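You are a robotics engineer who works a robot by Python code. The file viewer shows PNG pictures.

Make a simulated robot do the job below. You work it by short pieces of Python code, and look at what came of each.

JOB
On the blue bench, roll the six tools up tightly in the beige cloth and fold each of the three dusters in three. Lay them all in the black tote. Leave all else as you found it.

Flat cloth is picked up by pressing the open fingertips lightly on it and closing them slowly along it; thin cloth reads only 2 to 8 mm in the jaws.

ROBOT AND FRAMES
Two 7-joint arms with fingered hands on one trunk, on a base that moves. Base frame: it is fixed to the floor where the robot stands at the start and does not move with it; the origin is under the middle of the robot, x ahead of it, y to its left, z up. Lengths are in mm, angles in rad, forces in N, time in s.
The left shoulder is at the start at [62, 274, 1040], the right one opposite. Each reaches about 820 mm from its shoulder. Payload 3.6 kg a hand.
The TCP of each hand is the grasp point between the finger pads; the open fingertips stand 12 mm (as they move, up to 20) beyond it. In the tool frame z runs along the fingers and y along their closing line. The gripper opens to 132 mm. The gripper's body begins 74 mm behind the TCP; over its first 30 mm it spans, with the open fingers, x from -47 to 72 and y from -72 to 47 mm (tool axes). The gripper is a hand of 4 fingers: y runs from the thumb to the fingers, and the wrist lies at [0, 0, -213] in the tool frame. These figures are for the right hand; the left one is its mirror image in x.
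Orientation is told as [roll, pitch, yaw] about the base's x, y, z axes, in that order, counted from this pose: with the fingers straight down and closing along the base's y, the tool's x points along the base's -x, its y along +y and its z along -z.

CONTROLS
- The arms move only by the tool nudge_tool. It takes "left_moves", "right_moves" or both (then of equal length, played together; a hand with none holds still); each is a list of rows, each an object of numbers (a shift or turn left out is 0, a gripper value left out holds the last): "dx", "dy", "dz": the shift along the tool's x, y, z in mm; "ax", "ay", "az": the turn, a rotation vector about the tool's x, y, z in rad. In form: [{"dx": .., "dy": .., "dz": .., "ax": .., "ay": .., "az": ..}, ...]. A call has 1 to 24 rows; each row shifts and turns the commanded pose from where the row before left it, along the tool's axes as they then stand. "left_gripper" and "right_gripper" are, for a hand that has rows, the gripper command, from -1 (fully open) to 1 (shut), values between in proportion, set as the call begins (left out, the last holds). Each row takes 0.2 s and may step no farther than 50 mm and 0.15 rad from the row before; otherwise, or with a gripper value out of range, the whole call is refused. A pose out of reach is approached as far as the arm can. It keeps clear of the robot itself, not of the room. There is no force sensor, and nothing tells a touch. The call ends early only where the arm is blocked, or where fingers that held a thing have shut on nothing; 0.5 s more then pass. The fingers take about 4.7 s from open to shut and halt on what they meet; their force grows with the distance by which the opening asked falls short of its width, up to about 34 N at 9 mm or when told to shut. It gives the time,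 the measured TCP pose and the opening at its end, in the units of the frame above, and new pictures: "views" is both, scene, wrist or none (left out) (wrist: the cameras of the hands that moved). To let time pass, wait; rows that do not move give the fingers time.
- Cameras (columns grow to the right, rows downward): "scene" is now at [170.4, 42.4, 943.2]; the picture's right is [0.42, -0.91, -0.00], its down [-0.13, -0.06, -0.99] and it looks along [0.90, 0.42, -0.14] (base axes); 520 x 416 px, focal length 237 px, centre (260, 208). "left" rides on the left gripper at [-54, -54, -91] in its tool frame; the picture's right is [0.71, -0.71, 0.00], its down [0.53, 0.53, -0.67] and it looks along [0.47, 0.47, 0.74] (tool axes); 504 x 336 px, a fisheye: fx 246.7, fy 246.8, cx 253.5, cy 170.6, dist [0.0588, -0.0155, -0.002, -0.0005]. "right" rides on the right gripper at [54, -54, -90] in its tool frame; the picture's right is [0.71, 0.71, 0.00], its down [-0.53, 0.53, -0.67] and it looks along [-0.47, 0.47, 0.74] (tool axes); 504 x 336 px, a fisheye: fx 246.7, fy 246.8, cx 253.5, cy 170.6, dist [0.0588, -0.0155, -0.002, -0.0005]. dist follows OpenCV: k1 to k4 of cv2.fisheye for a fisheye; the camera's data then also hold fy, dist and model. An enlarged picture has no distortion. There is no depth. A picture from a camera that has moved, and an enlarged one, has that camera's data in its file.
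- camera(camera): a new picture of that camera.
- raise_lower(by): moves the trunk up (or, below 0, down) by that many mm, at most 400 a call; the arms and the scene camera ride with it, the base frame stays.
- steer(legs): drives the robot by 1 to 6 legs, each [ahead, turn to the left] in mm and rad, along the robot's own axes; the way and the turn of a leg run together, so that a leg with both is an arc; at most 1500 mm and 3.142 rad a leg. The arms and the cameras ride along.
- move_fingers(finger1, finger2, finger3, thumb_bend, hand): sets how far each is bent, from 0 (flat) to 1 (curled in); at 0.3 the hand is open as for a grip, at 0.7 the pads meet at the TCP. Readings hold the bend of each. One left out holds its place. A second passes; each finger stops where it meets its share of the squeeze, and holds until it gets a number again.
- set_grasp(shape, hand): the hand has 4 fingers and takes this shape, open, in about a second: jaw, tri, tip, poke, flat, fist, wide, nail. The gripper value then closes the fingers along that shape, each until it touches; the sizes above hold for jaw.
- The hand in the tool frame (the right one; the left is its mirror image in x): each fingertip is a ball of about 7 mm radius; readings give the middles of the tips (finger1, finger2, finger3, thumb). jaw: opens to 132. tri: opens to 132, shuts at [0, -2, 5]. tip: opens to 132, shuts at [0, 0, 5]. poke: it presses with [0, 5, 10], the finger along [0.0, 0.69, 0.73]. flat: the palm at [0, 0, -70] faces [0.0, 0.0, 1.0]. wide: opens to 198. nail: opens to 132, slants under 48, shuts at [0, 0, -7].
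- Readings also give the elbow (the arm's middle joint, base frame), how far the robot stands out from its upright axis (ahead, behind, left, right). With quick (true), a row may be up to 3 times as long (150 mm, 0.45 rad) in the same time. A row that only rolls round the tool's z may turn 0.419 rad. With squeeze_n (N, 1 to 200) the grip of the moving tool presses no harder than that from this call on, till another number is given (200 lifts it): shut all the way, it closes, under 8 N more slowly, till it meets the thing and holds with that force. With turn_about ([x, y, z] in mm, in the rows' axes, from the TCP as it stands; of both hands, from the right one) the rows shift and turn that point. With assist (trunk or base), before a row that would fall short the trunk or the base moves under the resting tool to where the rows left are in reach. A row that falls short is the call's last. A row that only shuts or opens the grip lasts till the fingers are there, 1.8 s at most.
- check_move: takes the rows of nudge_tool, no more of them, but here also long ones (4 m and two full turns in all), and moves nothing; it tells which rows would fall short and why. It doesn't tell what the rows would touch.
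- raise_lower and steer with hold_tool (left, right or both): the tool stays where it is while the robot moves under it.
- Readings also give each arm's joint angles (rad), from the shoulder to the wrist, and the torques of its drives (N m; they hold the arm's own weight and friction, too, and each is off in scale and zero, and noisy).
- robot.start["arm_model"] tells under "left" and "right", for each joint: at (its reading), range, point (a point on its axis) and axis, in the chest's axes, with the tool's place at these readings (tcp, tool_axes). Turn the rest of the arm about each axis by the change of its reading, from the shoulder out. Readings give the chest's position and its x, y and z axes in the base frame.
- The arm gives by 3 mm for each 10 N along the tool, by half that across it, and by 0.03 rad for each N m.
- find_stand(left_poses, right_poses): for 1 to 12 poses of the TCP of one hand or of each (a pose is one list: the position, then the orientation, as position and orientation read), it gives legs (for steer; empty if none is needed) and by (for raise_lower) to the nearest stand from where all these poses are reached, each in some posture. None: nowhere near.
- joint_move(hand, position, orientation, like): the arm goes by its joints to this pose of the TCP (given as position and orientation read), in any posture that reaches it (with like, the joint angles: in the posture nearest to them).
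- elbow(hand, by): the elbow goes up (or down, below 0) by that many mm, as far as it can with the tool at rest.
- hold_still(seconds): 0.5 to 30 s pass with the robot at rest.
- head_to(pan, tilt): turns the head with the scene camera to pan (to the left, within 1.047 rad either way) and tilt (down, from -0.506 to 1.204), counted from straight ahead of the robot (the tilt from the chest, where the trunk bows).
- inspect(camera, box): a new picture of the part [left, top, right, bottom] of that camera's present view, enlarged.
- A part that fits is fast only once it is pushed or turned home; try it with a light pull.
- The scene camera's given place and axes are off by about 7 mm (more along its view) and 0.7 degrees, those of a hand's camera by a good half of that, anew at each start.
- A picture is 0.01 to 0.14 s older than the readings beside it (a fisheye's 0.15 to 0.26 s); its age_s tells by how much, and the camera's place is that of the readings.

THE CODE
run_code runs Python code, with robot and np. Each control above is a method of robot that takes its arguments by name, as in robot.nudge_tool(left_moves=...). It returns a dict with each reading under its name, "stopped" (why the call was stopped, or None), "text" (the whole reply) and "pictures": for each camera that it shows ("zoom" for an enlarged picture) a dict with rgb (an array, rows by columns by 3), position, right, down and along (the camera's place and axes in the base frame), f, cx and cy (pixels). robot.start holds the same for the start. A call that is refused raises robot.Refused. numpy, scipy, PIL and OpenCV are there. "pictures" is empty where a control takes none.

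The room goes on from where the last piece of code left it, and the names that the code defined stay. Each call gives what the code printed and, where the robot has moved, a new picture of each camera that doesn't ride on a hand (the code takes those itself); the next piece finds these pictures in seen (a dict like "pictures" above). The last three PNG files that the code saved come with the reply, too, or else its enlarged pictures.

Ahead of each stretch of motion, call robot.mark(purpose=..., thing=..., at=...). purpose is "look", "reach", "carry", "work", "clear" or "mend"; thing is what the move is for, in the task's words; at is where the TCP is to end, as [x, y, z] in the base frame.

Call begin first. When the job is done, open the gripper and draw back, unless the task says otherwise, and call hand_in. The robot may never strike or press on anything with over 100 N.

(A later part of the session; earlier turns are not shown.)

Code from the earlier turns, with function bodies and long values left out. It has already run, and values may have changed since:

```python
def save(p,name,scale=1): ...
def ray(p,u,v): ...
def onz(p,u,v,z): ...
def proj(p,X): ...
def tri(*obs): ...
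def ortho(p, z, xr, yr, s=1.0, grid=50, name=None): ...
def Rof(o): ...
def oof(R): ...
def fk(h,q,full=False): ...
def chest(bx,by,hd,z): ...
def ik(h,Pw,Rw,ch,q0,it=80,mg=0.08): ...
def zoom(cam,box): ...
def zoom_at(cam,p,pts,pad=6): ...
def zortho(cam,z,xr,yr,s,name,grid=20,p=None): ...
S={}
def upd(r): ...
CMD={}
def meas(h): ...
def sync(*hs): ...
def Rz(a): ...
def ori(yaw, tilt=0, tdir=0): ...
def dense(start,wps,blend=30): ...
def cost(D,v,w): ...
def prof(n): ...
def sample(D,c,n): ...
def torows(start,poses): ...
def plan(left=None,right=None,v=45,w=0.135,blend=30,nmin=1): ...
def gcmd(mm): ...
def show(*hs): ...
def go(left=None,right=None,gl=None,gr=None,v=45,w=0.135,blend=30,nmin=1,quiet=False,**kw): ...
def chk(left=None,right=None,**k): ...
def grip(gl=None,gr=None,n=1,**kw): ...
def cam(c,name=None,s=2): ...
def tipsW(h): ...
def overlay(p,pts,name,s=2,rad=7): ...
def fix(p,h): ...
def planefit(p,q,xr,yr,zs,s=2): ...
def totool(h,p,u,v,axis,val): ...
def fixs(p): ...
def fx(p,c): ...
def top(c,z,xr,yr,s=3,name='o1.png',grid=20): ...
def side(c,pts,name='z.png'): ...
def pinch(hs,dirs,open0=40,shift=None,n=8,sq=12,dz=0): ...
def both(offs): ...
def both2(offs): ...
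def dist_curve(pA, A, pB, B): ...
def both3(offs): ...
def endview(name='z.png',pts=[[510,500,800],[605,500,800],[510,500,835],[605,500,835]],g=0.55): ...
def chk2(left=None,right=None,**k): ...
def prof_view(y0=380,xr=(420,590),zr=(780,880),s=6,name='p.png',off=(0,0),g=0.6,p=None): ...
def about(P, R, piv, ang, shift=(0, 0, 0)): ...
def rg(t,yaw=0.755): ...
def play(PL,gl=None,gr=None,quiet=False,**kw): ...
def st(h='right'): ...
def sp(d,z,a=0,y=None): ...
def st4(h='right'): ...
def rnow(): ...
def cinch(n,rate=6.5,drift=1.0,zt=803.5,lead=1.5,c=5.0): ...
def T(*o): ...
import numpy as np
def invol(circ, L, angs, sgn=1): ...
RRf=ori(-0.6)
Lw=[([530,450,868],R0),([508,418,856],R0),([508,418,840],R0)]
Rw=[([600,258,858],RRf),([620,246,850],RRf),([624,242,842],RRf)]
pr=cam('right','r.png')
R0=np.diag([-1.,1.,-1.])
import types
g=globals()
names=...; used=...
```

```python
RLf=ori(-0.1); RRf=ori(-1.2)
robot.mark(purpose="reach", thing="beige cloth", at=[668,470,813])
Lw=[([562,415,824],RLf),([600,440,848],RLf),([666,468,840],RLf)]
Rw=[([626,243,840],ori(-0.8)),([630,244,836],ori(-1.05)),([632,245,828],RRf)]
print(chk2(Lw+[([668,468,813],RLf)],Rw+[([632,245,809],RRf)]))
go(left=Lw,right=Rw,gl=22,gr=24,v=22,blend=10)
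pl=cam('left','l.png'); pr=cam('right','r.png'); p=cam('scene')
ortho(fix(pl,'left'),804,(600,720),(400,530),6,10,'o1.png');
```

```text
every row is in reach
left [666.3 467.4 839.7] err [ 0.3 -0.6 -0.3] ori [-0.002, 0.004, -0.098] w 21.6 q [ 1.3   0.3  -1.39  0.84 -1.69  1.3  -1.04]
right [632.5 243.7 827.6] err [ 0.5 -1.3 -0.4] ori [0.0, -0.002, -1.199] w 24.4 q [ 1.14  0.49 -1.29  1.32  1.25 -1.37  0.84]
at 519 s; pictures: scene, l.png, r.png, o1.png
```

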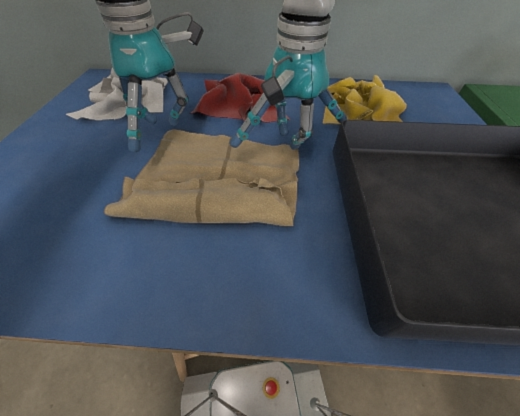

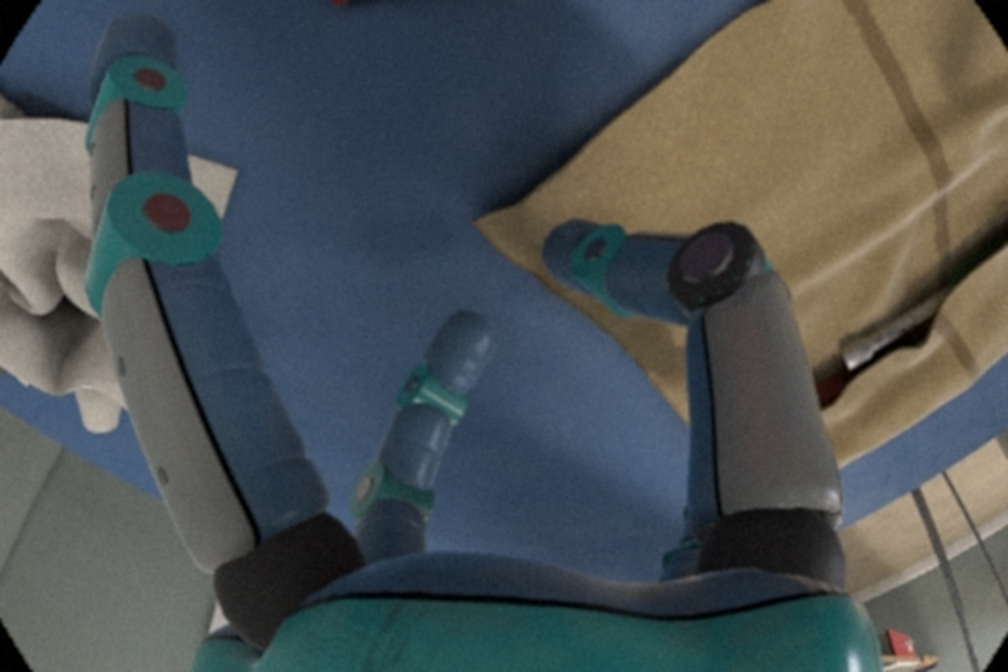

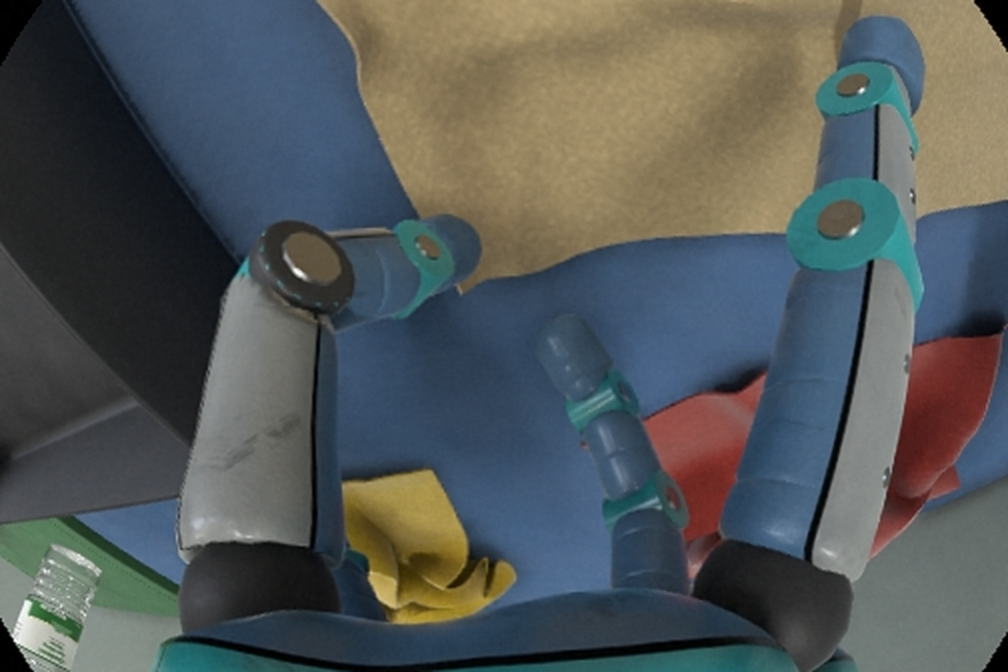

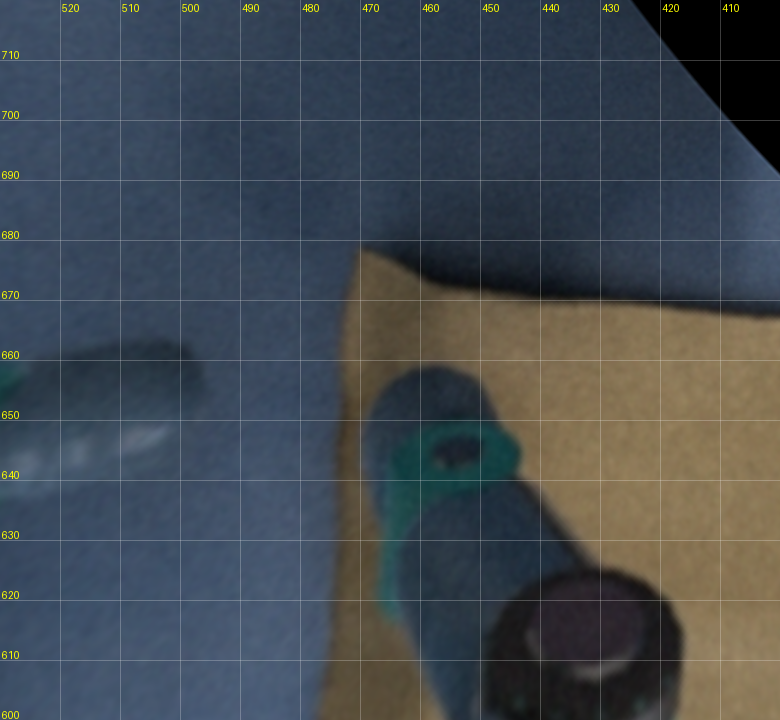

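```python
go(left=[([662,466,826],RLf),([662,466,813],RLf)],right=[([631,244,818],RRf),([631,244,808.7],RRf)],v=9,blend=3)
grip(gl=0,gr=0,n=6,squeeze_n=12)
A=np.radians([15,30,45,60,75,90,105,120,135,150,165,180,200,220,245])
cL=[(535,809,6.5),(492,823,12),(483,809.5,12)]; cR=[(516,806,9),(503,817,12),(481,806,8)]
IL=invol(cL,130,A,-1); IR=invol(cR,128,A,-1)
print(np.c_[np.degrees(A),IL,IR].round())
robot.mark(purpose="work", thing="beige cloth", at=[440,250,820])
Lw=[([660,466,826],RLf),([657,467,846],RLf),([648,468,873],RLf),([631,469,898],RLf)]
Rw=[([631,244,822],RRf),([633,245,842],ori(-1.15)),([628,246,866],ori(-1.0)),([612,248,890],ori(-0.85))]
go(left=Lw,right=Rw,v=14,blend=5)
print(S['left_bend'],S['right_bend'])
pl=cam('left','l.png'); pr=cam('right','r.png'); p=cam('scene','s.png')
```

```text
left [662.5 465.3 814.8] err [ 0.5 -0.7  1.8] ori [-0.002, 0.002, -0.096] w 22.8 q [ 1.26  0.27 -1.4   0.79 -1.7   1.25 -1.06]
right [630.3 243.7 809.6] err [-0.7 -0.3  0.9] ori [0.0, -0.002, -1.199] w 25.0 q [ 1.12  0.46 -1.3   1.28  1.23 -1.35  0.82]
left [662.7 467.1 815.8] err [0.7 1.1 2.8] ori [0.002, 0.0, -0.094] w 0.0 q [ 1.27  0.27 -1.4   0.79 -1.7   1.26 -1.05]
right [631.5 244.6 812.5] err [0.5 0.6 3.8] ori [0.005, 0.0, -1.198] w 0.0 q [ 1.12  0.47 -1.3   1.29  1.23 -1.35  0.82]
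[[ 15. 661. 836. 128. 640. 830. 126.]
 [ 30. 648. 867. 127. 627. 860. 123.]
 [ 45. 628. 893. 125. 608. 885. 121.]
 [ 60. 602. 912. 123. 583. 904. 119.]
 [ 75. 573. 925. 121. 555. 916. 116.]
 [ 90. 542. 929. 120. 525. 920. 114.]
 [105. 511. 925. 118. 496. 916. 112.]
 [120. 482. 913. 116. 469. 905. 109.]
 [135. 459. 895. 115. 448. 889.  90.]
 [150. 440. 871. 113. 434. 871.  87.]
 [165. 432. 852.  65. 425. 850.  83.]
 [180. 430. 835.  62. 423. 829.  80.]
 [200. 433. 814.  58. 427. 802.  76.]
 [220. 443. 798.  54. 439. 781.  48.]
 [245. 458. 785.  32. 455. 769.  44.]]
left [631.3 469.4 898. ] err [0.3 0.4 0. ] ori [0.0, 0.002, -0.096] w 0.0 q [ 1.35  0.5  -1.38  1.24 -1.68  1.38 -0.83]
right [611.8 246.8 889. ] err [-0.2 -1.2 -1. ] ori [-0.003, 0.0, -0.852] w 0.0 q [ 1.22  0.57 -1.27  1.51  1.33 -1.46  0.61]
[0.17, 0.7, 0.17, 0.71] [0.27, 0.69, 0.28, 0.7]
at 526 s; pictures: scene, l.png, r.png, s.png
```

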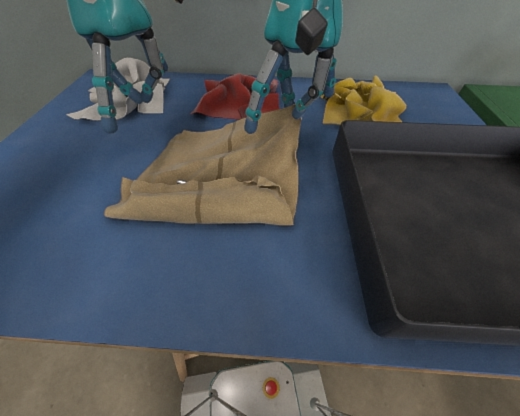

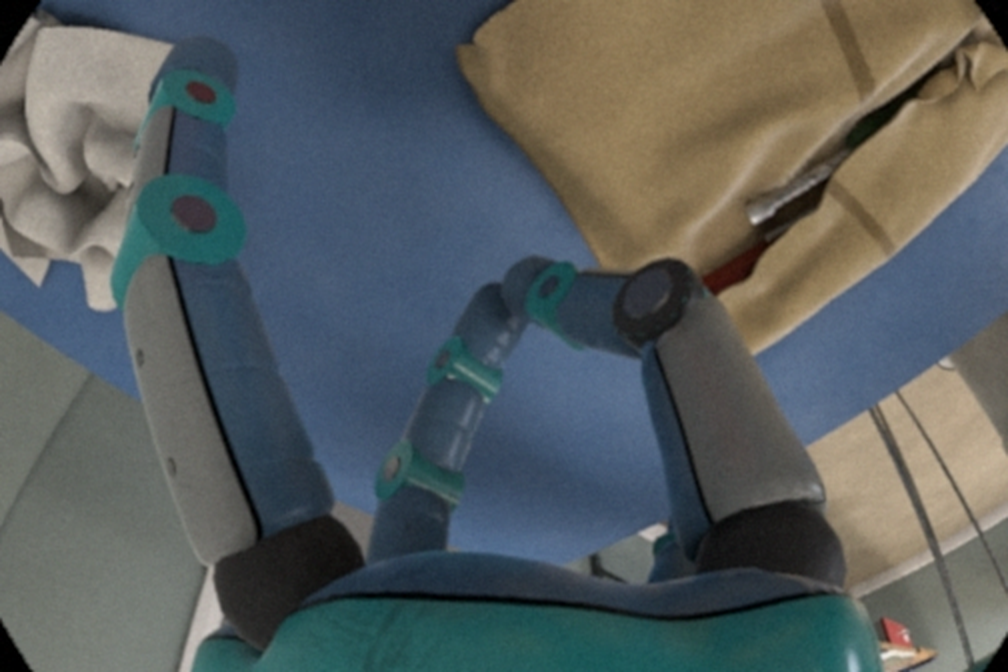

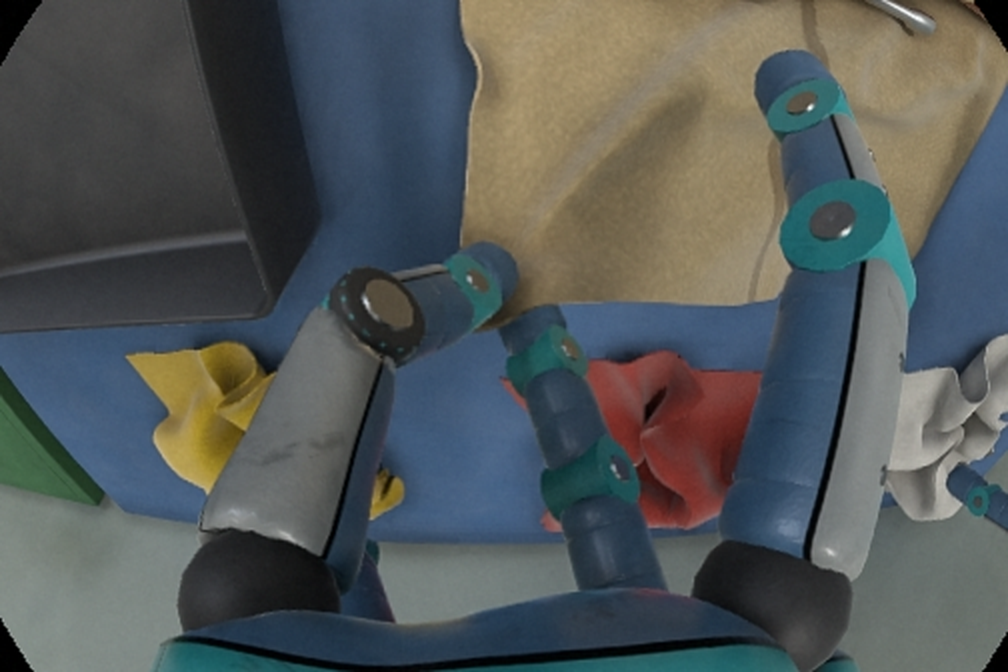

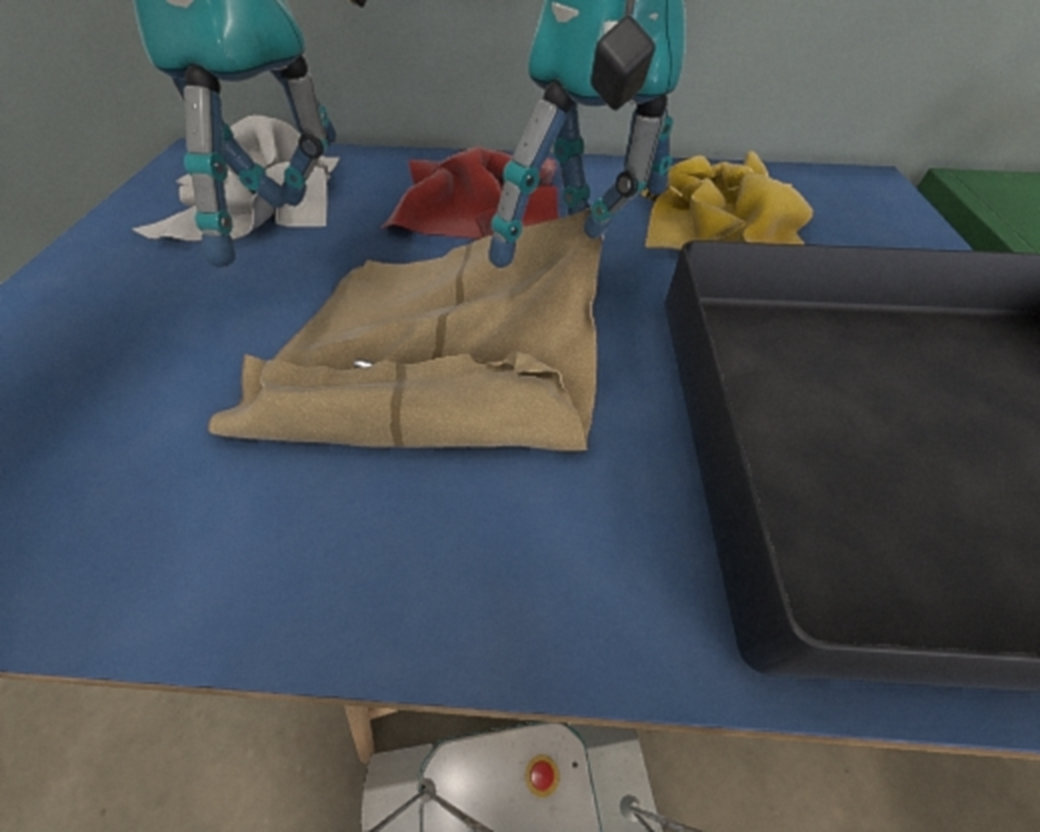

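```python
plf=fix(pl,'left')
zs=zoom_at('scene',p,[[600,490,800],[600,370,800],[700,490,840],[700,370,840]]); save(zs,'z1.png',2)
r=robot.inspect(camera='left',box=[200,0,320,120]); zl=r['pictures']['zoom']; save(zl,'z2.png',2)
ortho(plf,804,(580,720),(380,510),6,10,'o1.png');
```

```text
at 526 s; pictures: z1.png, z2.png, o1.png
```

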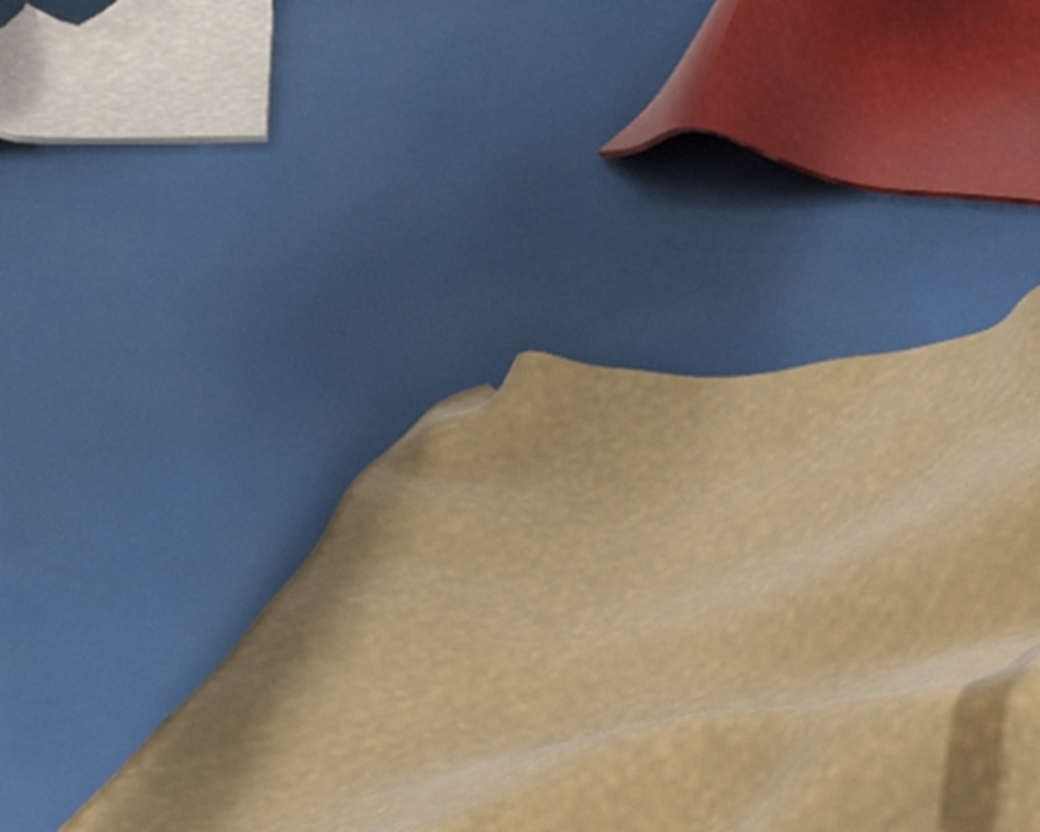

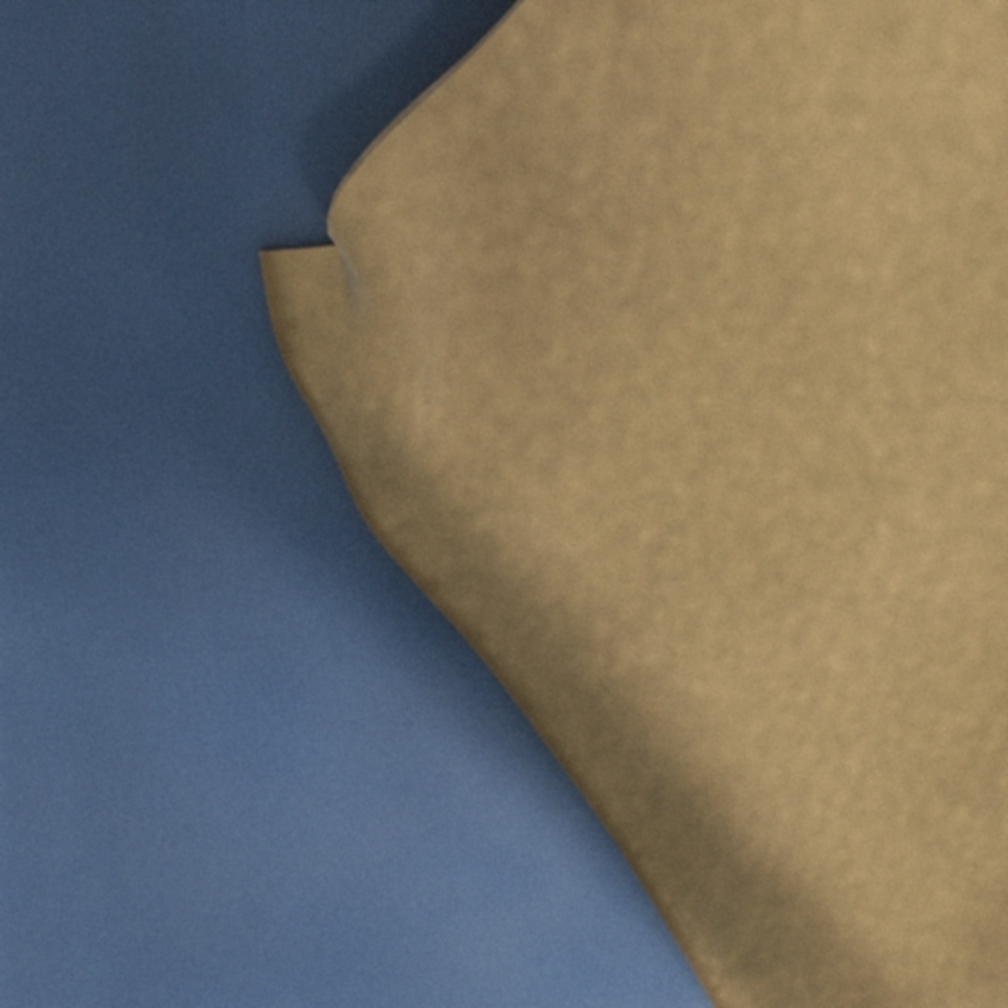

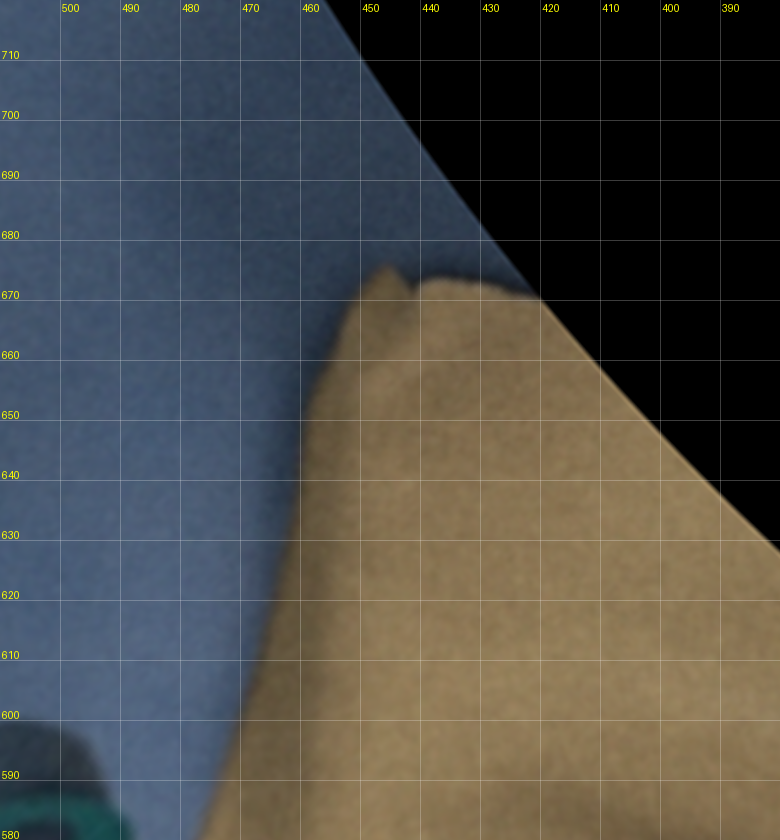

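```python
robot.mark(purpose="mend", thing="beige cloth", at=[655,443,813])
RLf=ori(-0.15)
go(left=[([650,450,865],RLf),([654,443,835],RLf),([654,443,813],RLf)],gl=30,v=16,blend=8,nmin=7)
pl=cam('left','l0.png')
grip(gl=0,n=7,squeeze_n=12)
robot.mark(purpose="work", thing="beige cloth", at=[631,464,896])
go(left=[([653,446,828],RLf),([651,452,846],RLf)],v=10,blend=5)
print(S['left_bend'],S['right_bend'])
pl=cam('left','l.png'); p=cam('scene','s.png')
```

```text
left [654.1 442.  815. ] err [ 0.1 -1.   2. ] ori [-0.002, 0.002, -0.15] w 29.6 q [ 1.27  0.24 -1.42  0.82 -1.71  1.25 -1.05]
left [654.9 443.9 815.4] err [0.9 0.9 2.4] ori [0.002, 0.0, -0.148] w 4.0 q [ 1.27  0.24 -1.42  0.82 -1.71  1.25 -1.04]
left [651.4 451.8 845.4] err [ 0.4 -0.2 -0.6] ori [0.0, 0.004, -0.148] w 4.0 q [ 1.31  0.33 -1.41  0.96 -1.7   1.3  -0.99]
[0.17, 0.72, 0.27, 0.65] [0.27, 0.69, 0.28, 0.7]
at 533 s; pictures: scene, l0.png, l.png, s.png
```

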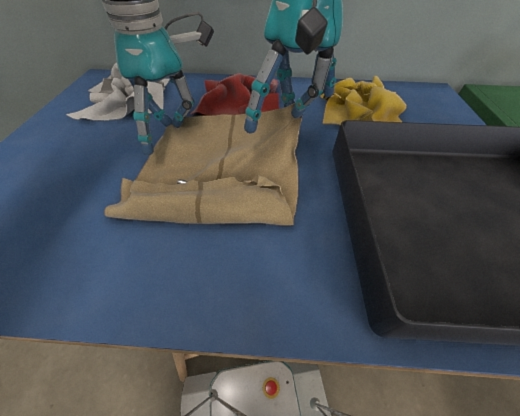

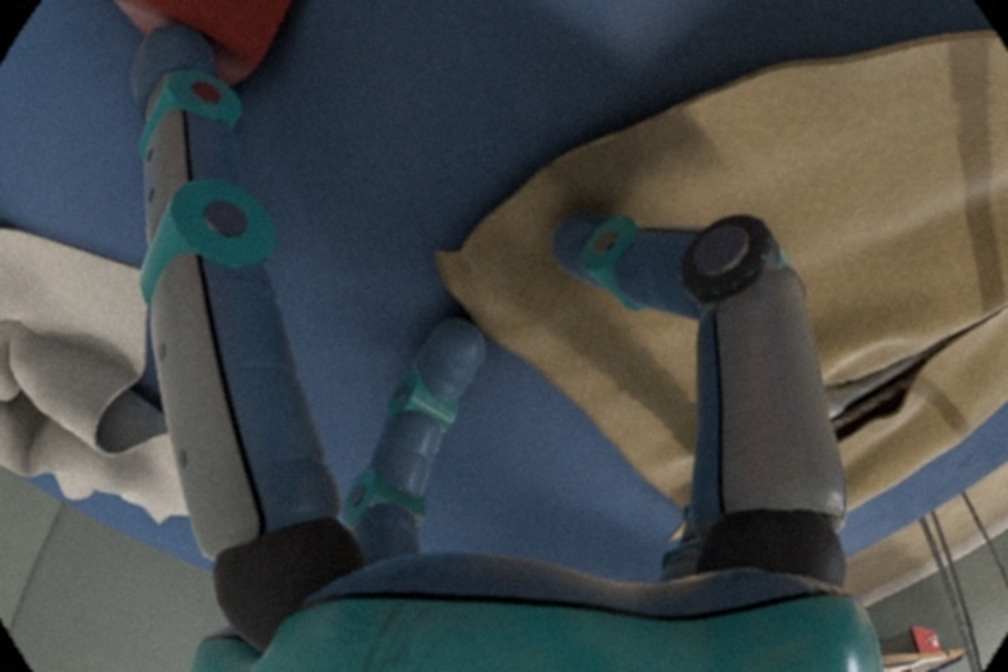

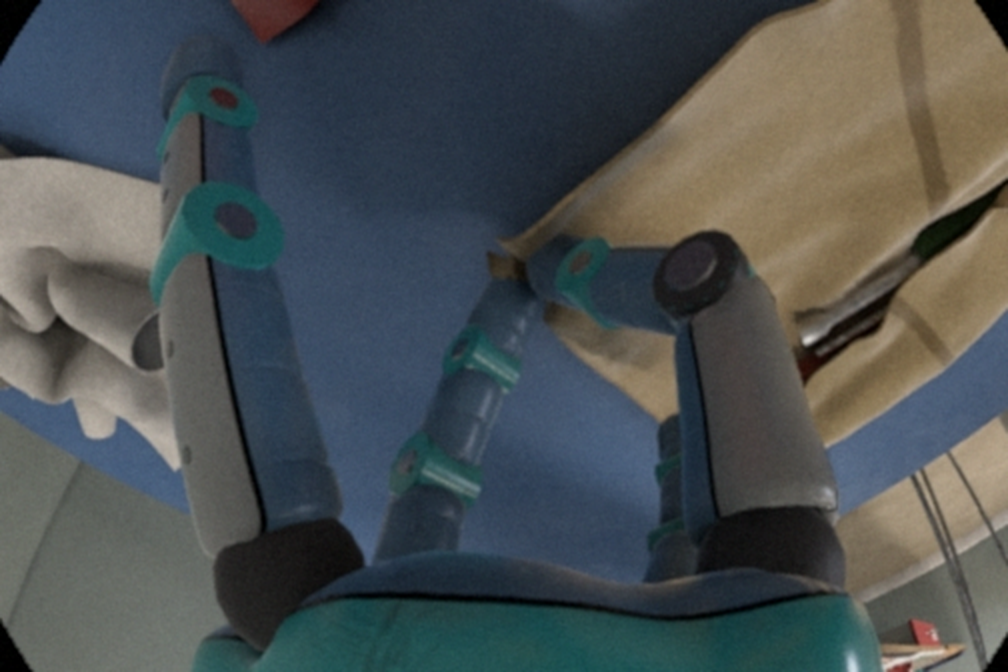

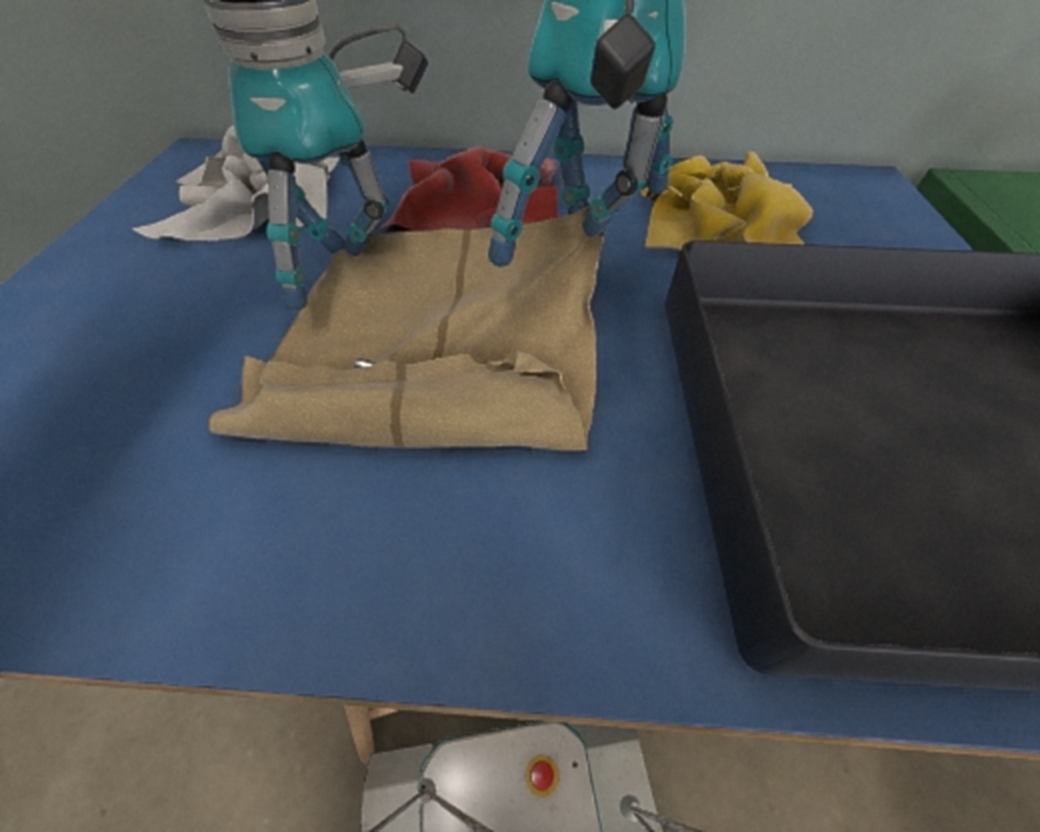

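```python
IL=invol(cL,124,A,-1); IR=invol(cR,130,A,-1)
def WL(i,y,yaw=-0.1): return ([IL[i][0],y,IL[i][1]+5],ori(yaw))
def WR(i,y,yaw=-0.85): return ([IR[i][0],y,IR[i][1]+5],ori(yaw))
Lw=[WL(1,456),WL(2,459),WL(3,461),WL(4,463),WL(5,465)]
Rw=[([611,248,891],ori(-0.85)),([609,248,893],ori(-0.85)),WR(3,249),WR(4,251),WR(5,253)]
go(left=Lw,right=Rw,v=18,blend=8)
print(S['left_bend'],S['right_bend'])
pl=cam('left','l.png'); pr=cam('right','r.png'); p=cam('scene','s.png')
```

```text
left [541.3 465.8 927.8] err [-0.2  0.8  0. ] ori [0.003, 0.002, -0.1] w 3.8 q [ 1.35  0.69 -1.38  1.74 -1.7   1.42 -0.51]
right [524.6 252.4 926.8] err [-0.4 -0.6 -0.1] ori [0.002, 0.0, -0.853] w 0.0 q [ 1.23  0.62 -1.25  1.89  1.33 -1.56  0.92]
[0.17, 0.72, 0.27, 0.65] [0.27, 0.69, 0.28, 0.7]
at 536 s; pictures: scene, l.png, r.png, s.png
```

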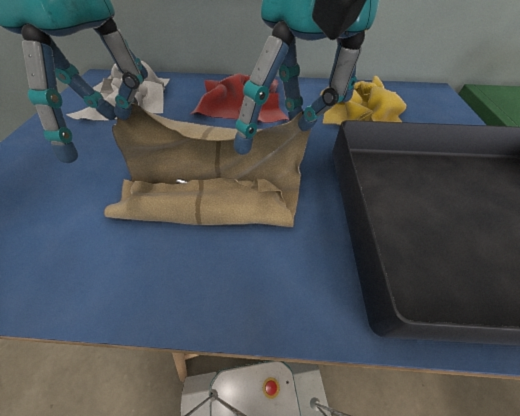

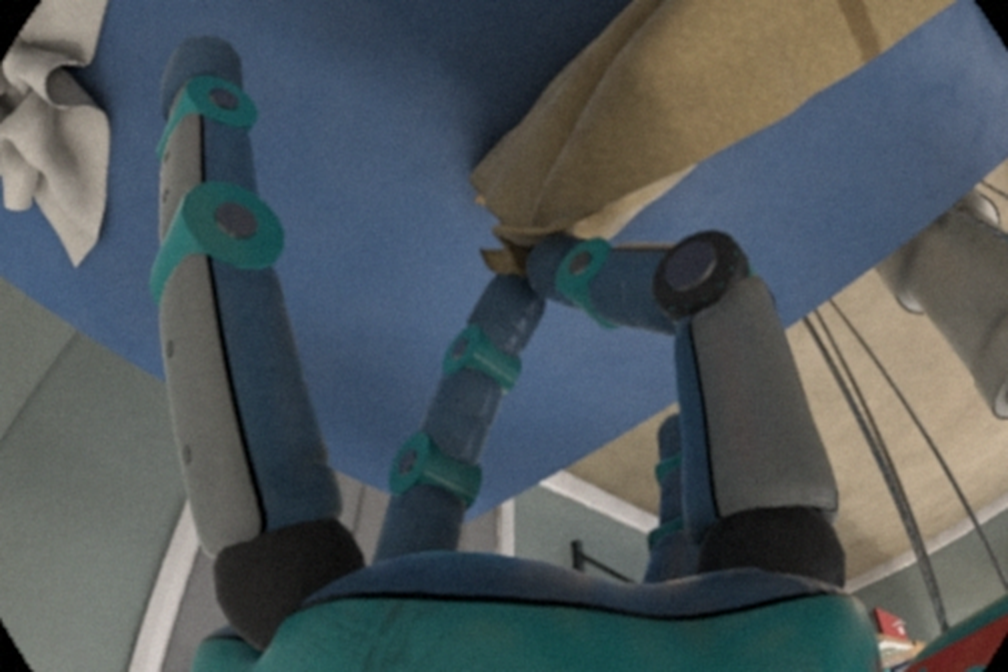

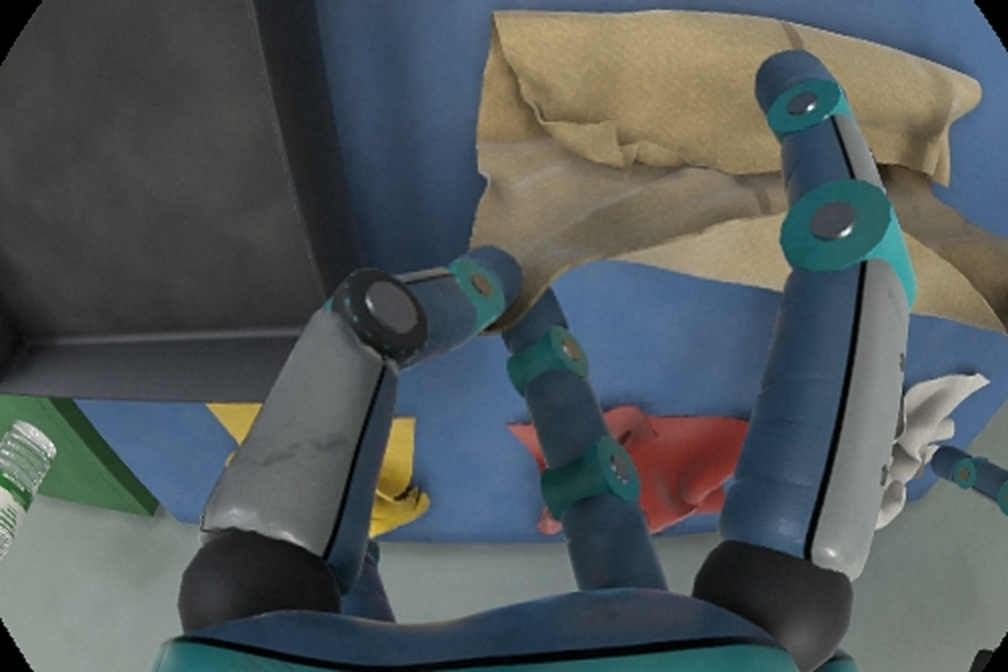

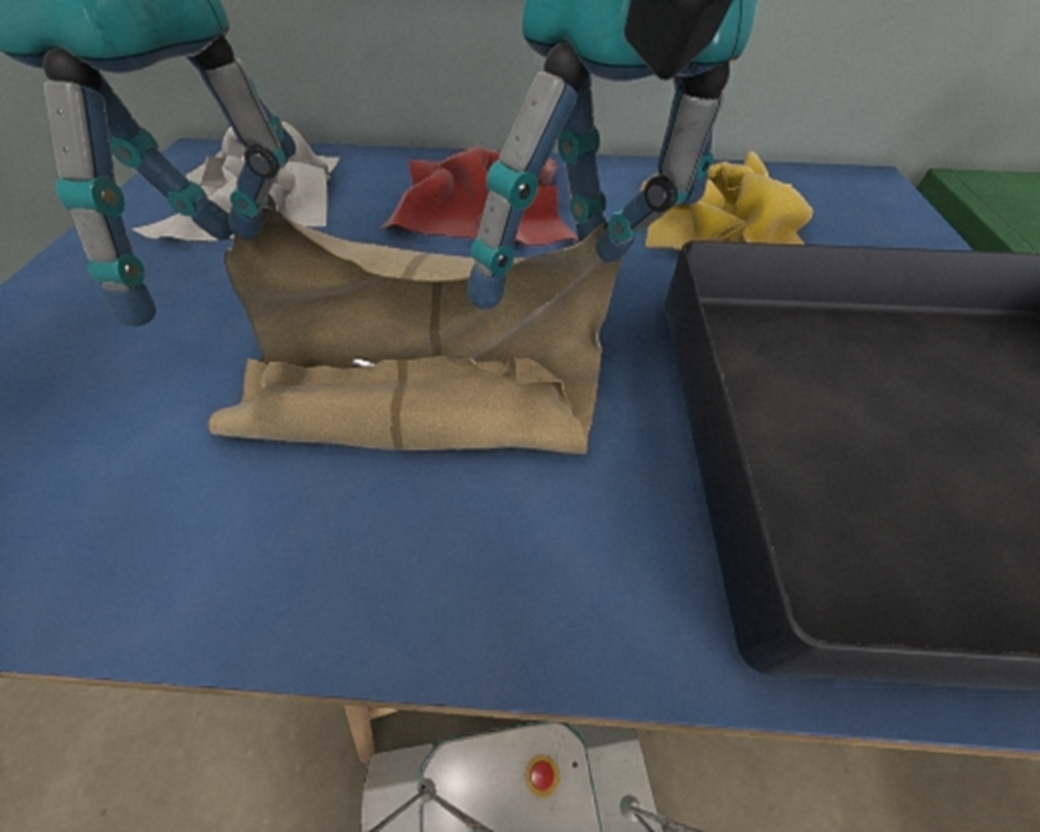

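```python
IL=invol(cL,127,A,-1); IR=invol(cR,131,A,-1)
go(left=[([528,475,930],ori(-0.1)),WL(6,481)],right=[([511,250,927],ori(-0.85)),WR(6,249)],v=8,blend=5)
print(S['left_bend'],S['right_bend'])
pl=cam('left','l.png'); pr=cam('right','r.png'); p=cam('scene','s.png')
```

```text
left [511.7 480.9 926.1] err [ 0.2 -0.1 -0.7] ori [0.003, 0.002, -0.101] w 4.0 q [ 1.32  0.78 -1.38  1.89 -1.72  1.41 -0.45]
right [494.3 248.6 923.3] err [-0.8 -0.4 -0.6] ori [0.002, 0.003, -0.852] w 0.0 q [ 1.2   0.62 -1.26  2.    1.3  -1.58  1.02]
[0.17, 0.72, 0.27, 0.65] [0.27, 0.68, 0.28, 0.7]
at 537 s; pictures: scene, l.png, r.png, s.png
```

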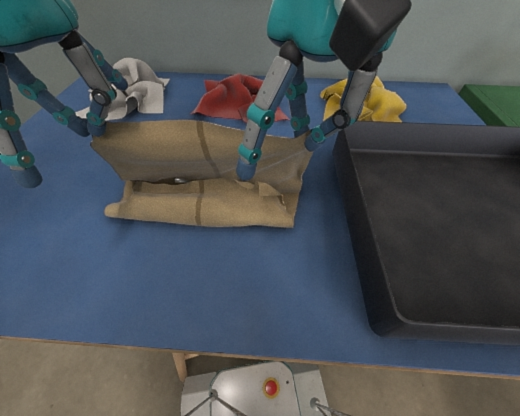

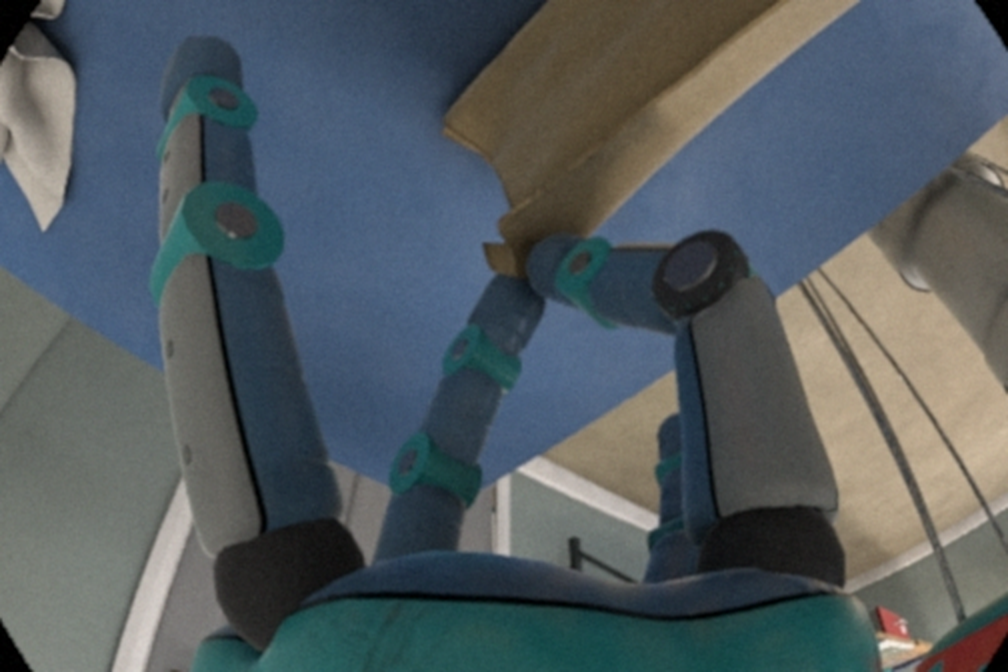

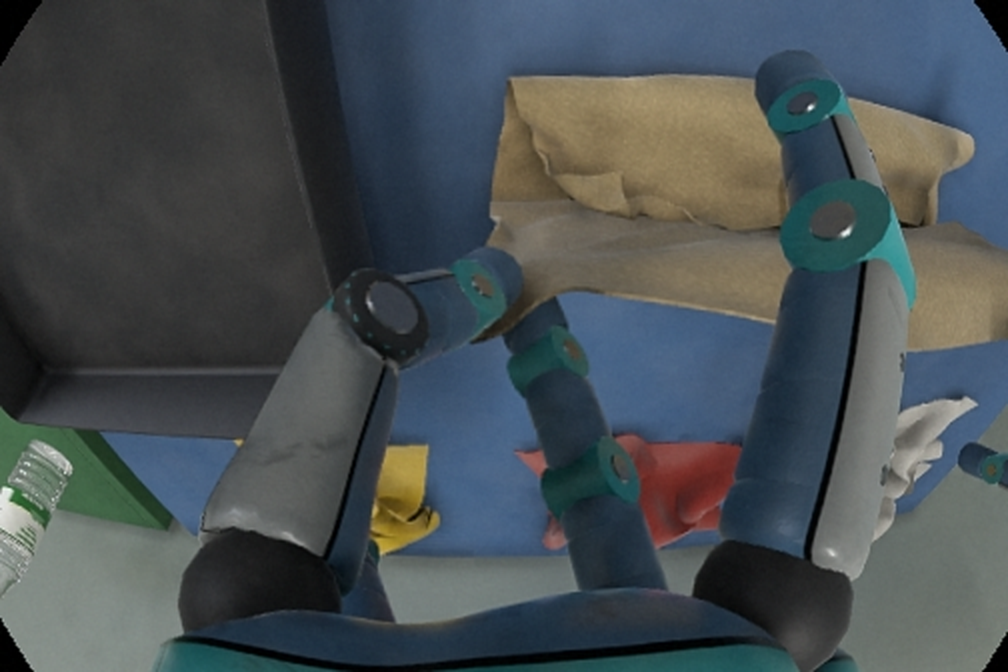

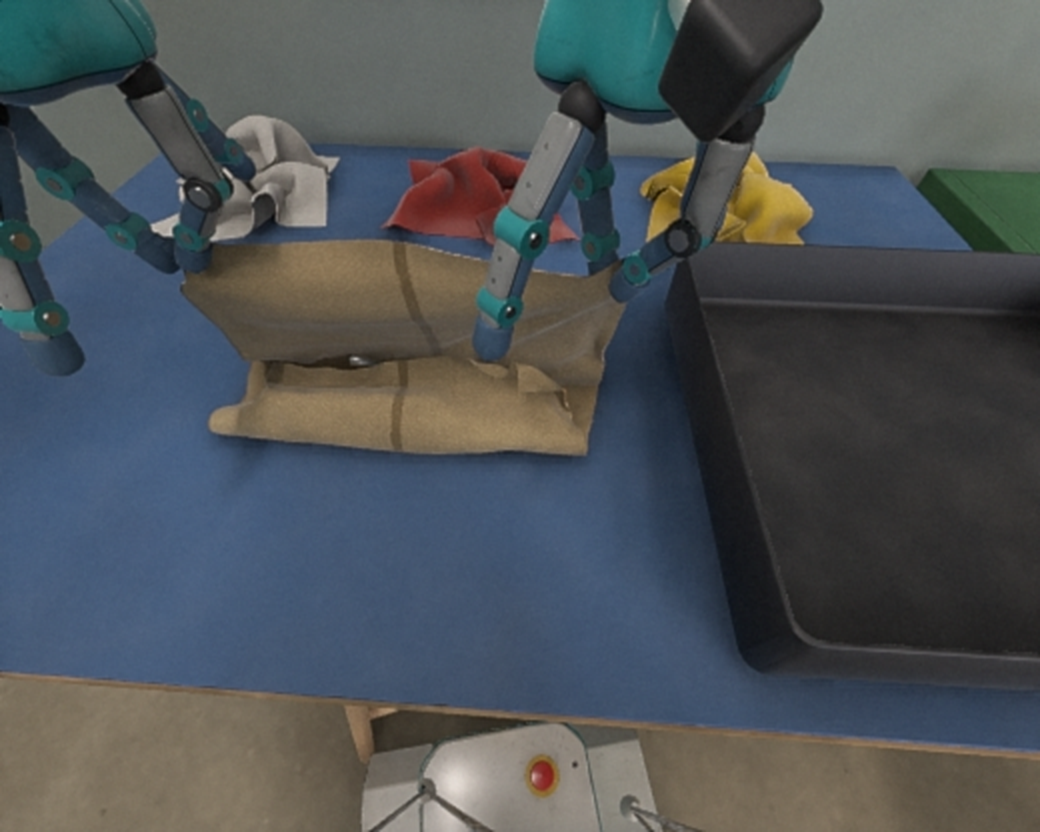

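```python
plf=fix(pl,'left')
for z in (806,815,830):
    print(z,[onz(plf,u_/2,v_/2,z).round()[:2] for u_,v_ in [(445,130),(480,78),(548,0)]])
r=robot.inspect(camera='left',box=[200,0,340,140]); zl=r['pictures']['zoom']; save(zl,'z2.png',2)
side('scene',[[450,520,800],[450,230,800],[520,520,880],[520,230,880]],'z1.png')
r=robot.inspect(camera='right',box=[230,20,400,170]); zr=r['pictures']['zoom']; save(zr,'z3.png',2)
```

```text
806 [array([538., 494.]), array([540., 466.]), array([539., 424.])]
815 [array([539., 491.]), array([541., 465.]), array([540., 424.])]
830 [array([540., 486.]), array([542., 462.]), array([542., 424.])]
at 537 s; pictures: z2.png, z1.png, z3.png
```

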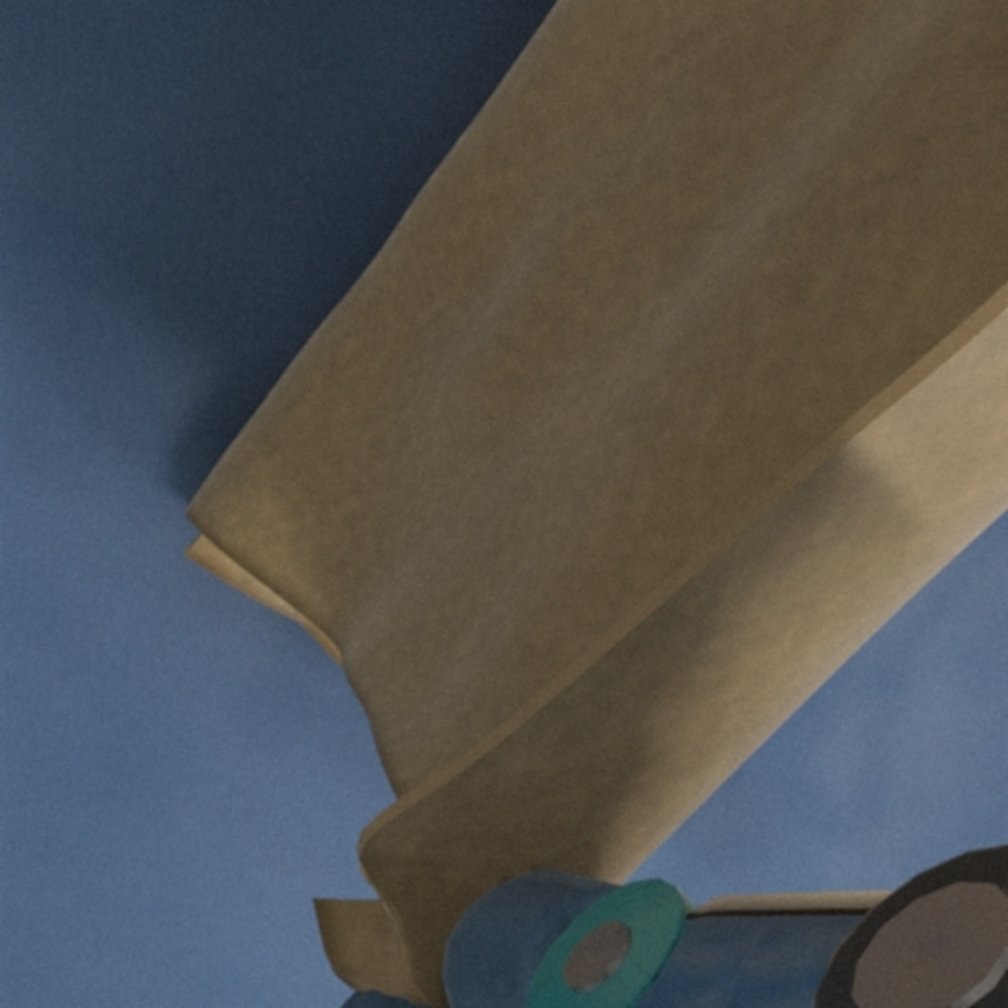

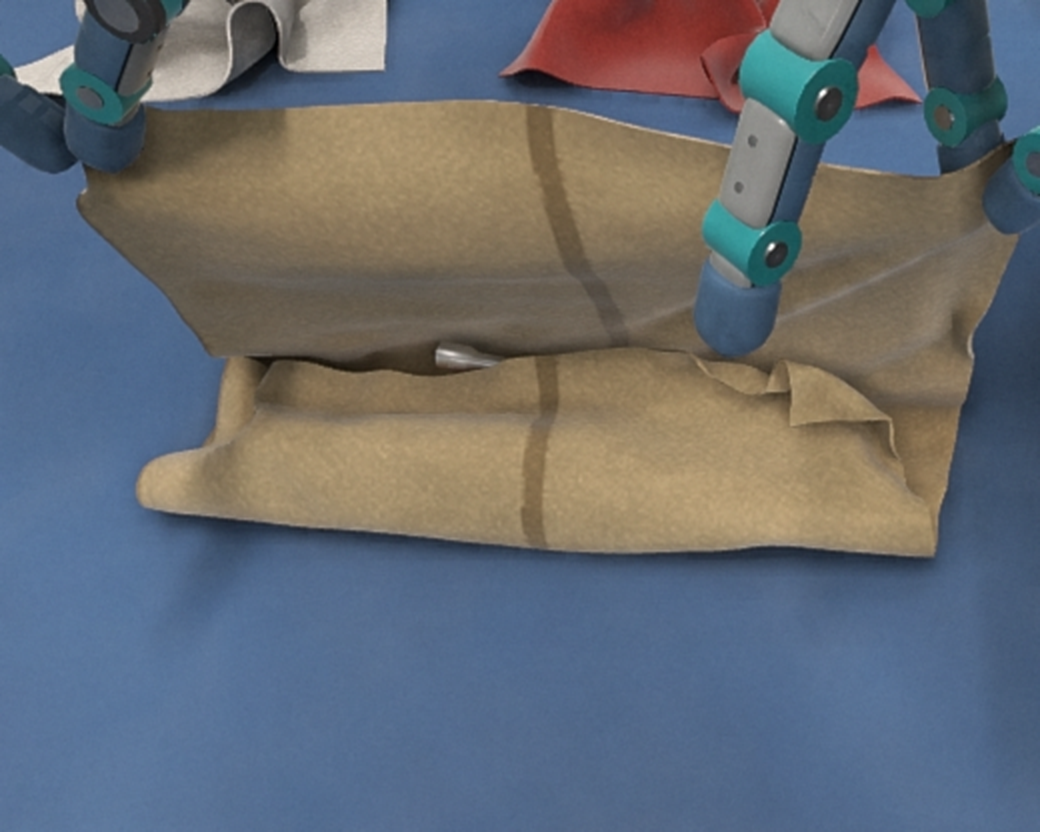

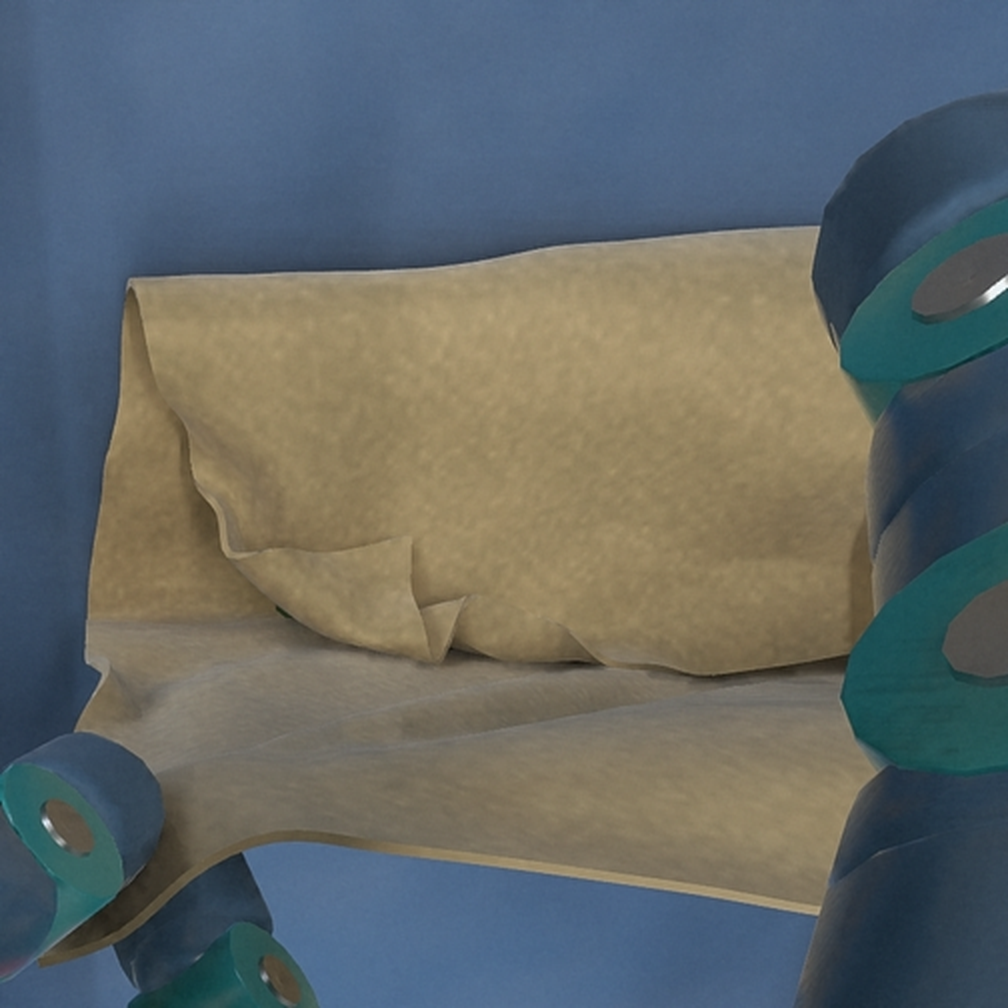

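```python
IL=invol(cL,130,A,-1); IR=invol(cR,132,A,-1)
go(left=[WL(7,483),WL(8,485),WL(9,487)],right=[WR(7,251,-0.8),WR(8,253,-0.75),WR(9,255,-0.7)],v=14,blend=5)
print(S['left_bend'],S['right_bend'])
pl=cam('left','l.png'); pr=cam('right','r.png'); p=cam('scene','s.png')
```

```text
left [440.4 486.6 875.4] err [-0.  -0.4 -0.7] ori [-0.002, -0.002, -0.099] w 4.0 q [ 1.19  0.83 -1.47  2.11 -1.91  1.36 -0.27]
right [430.2 254.7 877.2] err [-0.3 -0.3 -0.5] ori [0.002, -0.003, -0.704] w 0.0 q [ 1.14  0.54 -1.4   2.1   1.16 -1.54  1.07]
[0.17, 0.72, 0.27, 0.65] [0.27, 0.68, 0.28, 0.7]
at 539 s; pictures: scene, l.png, r.png, s.png
```

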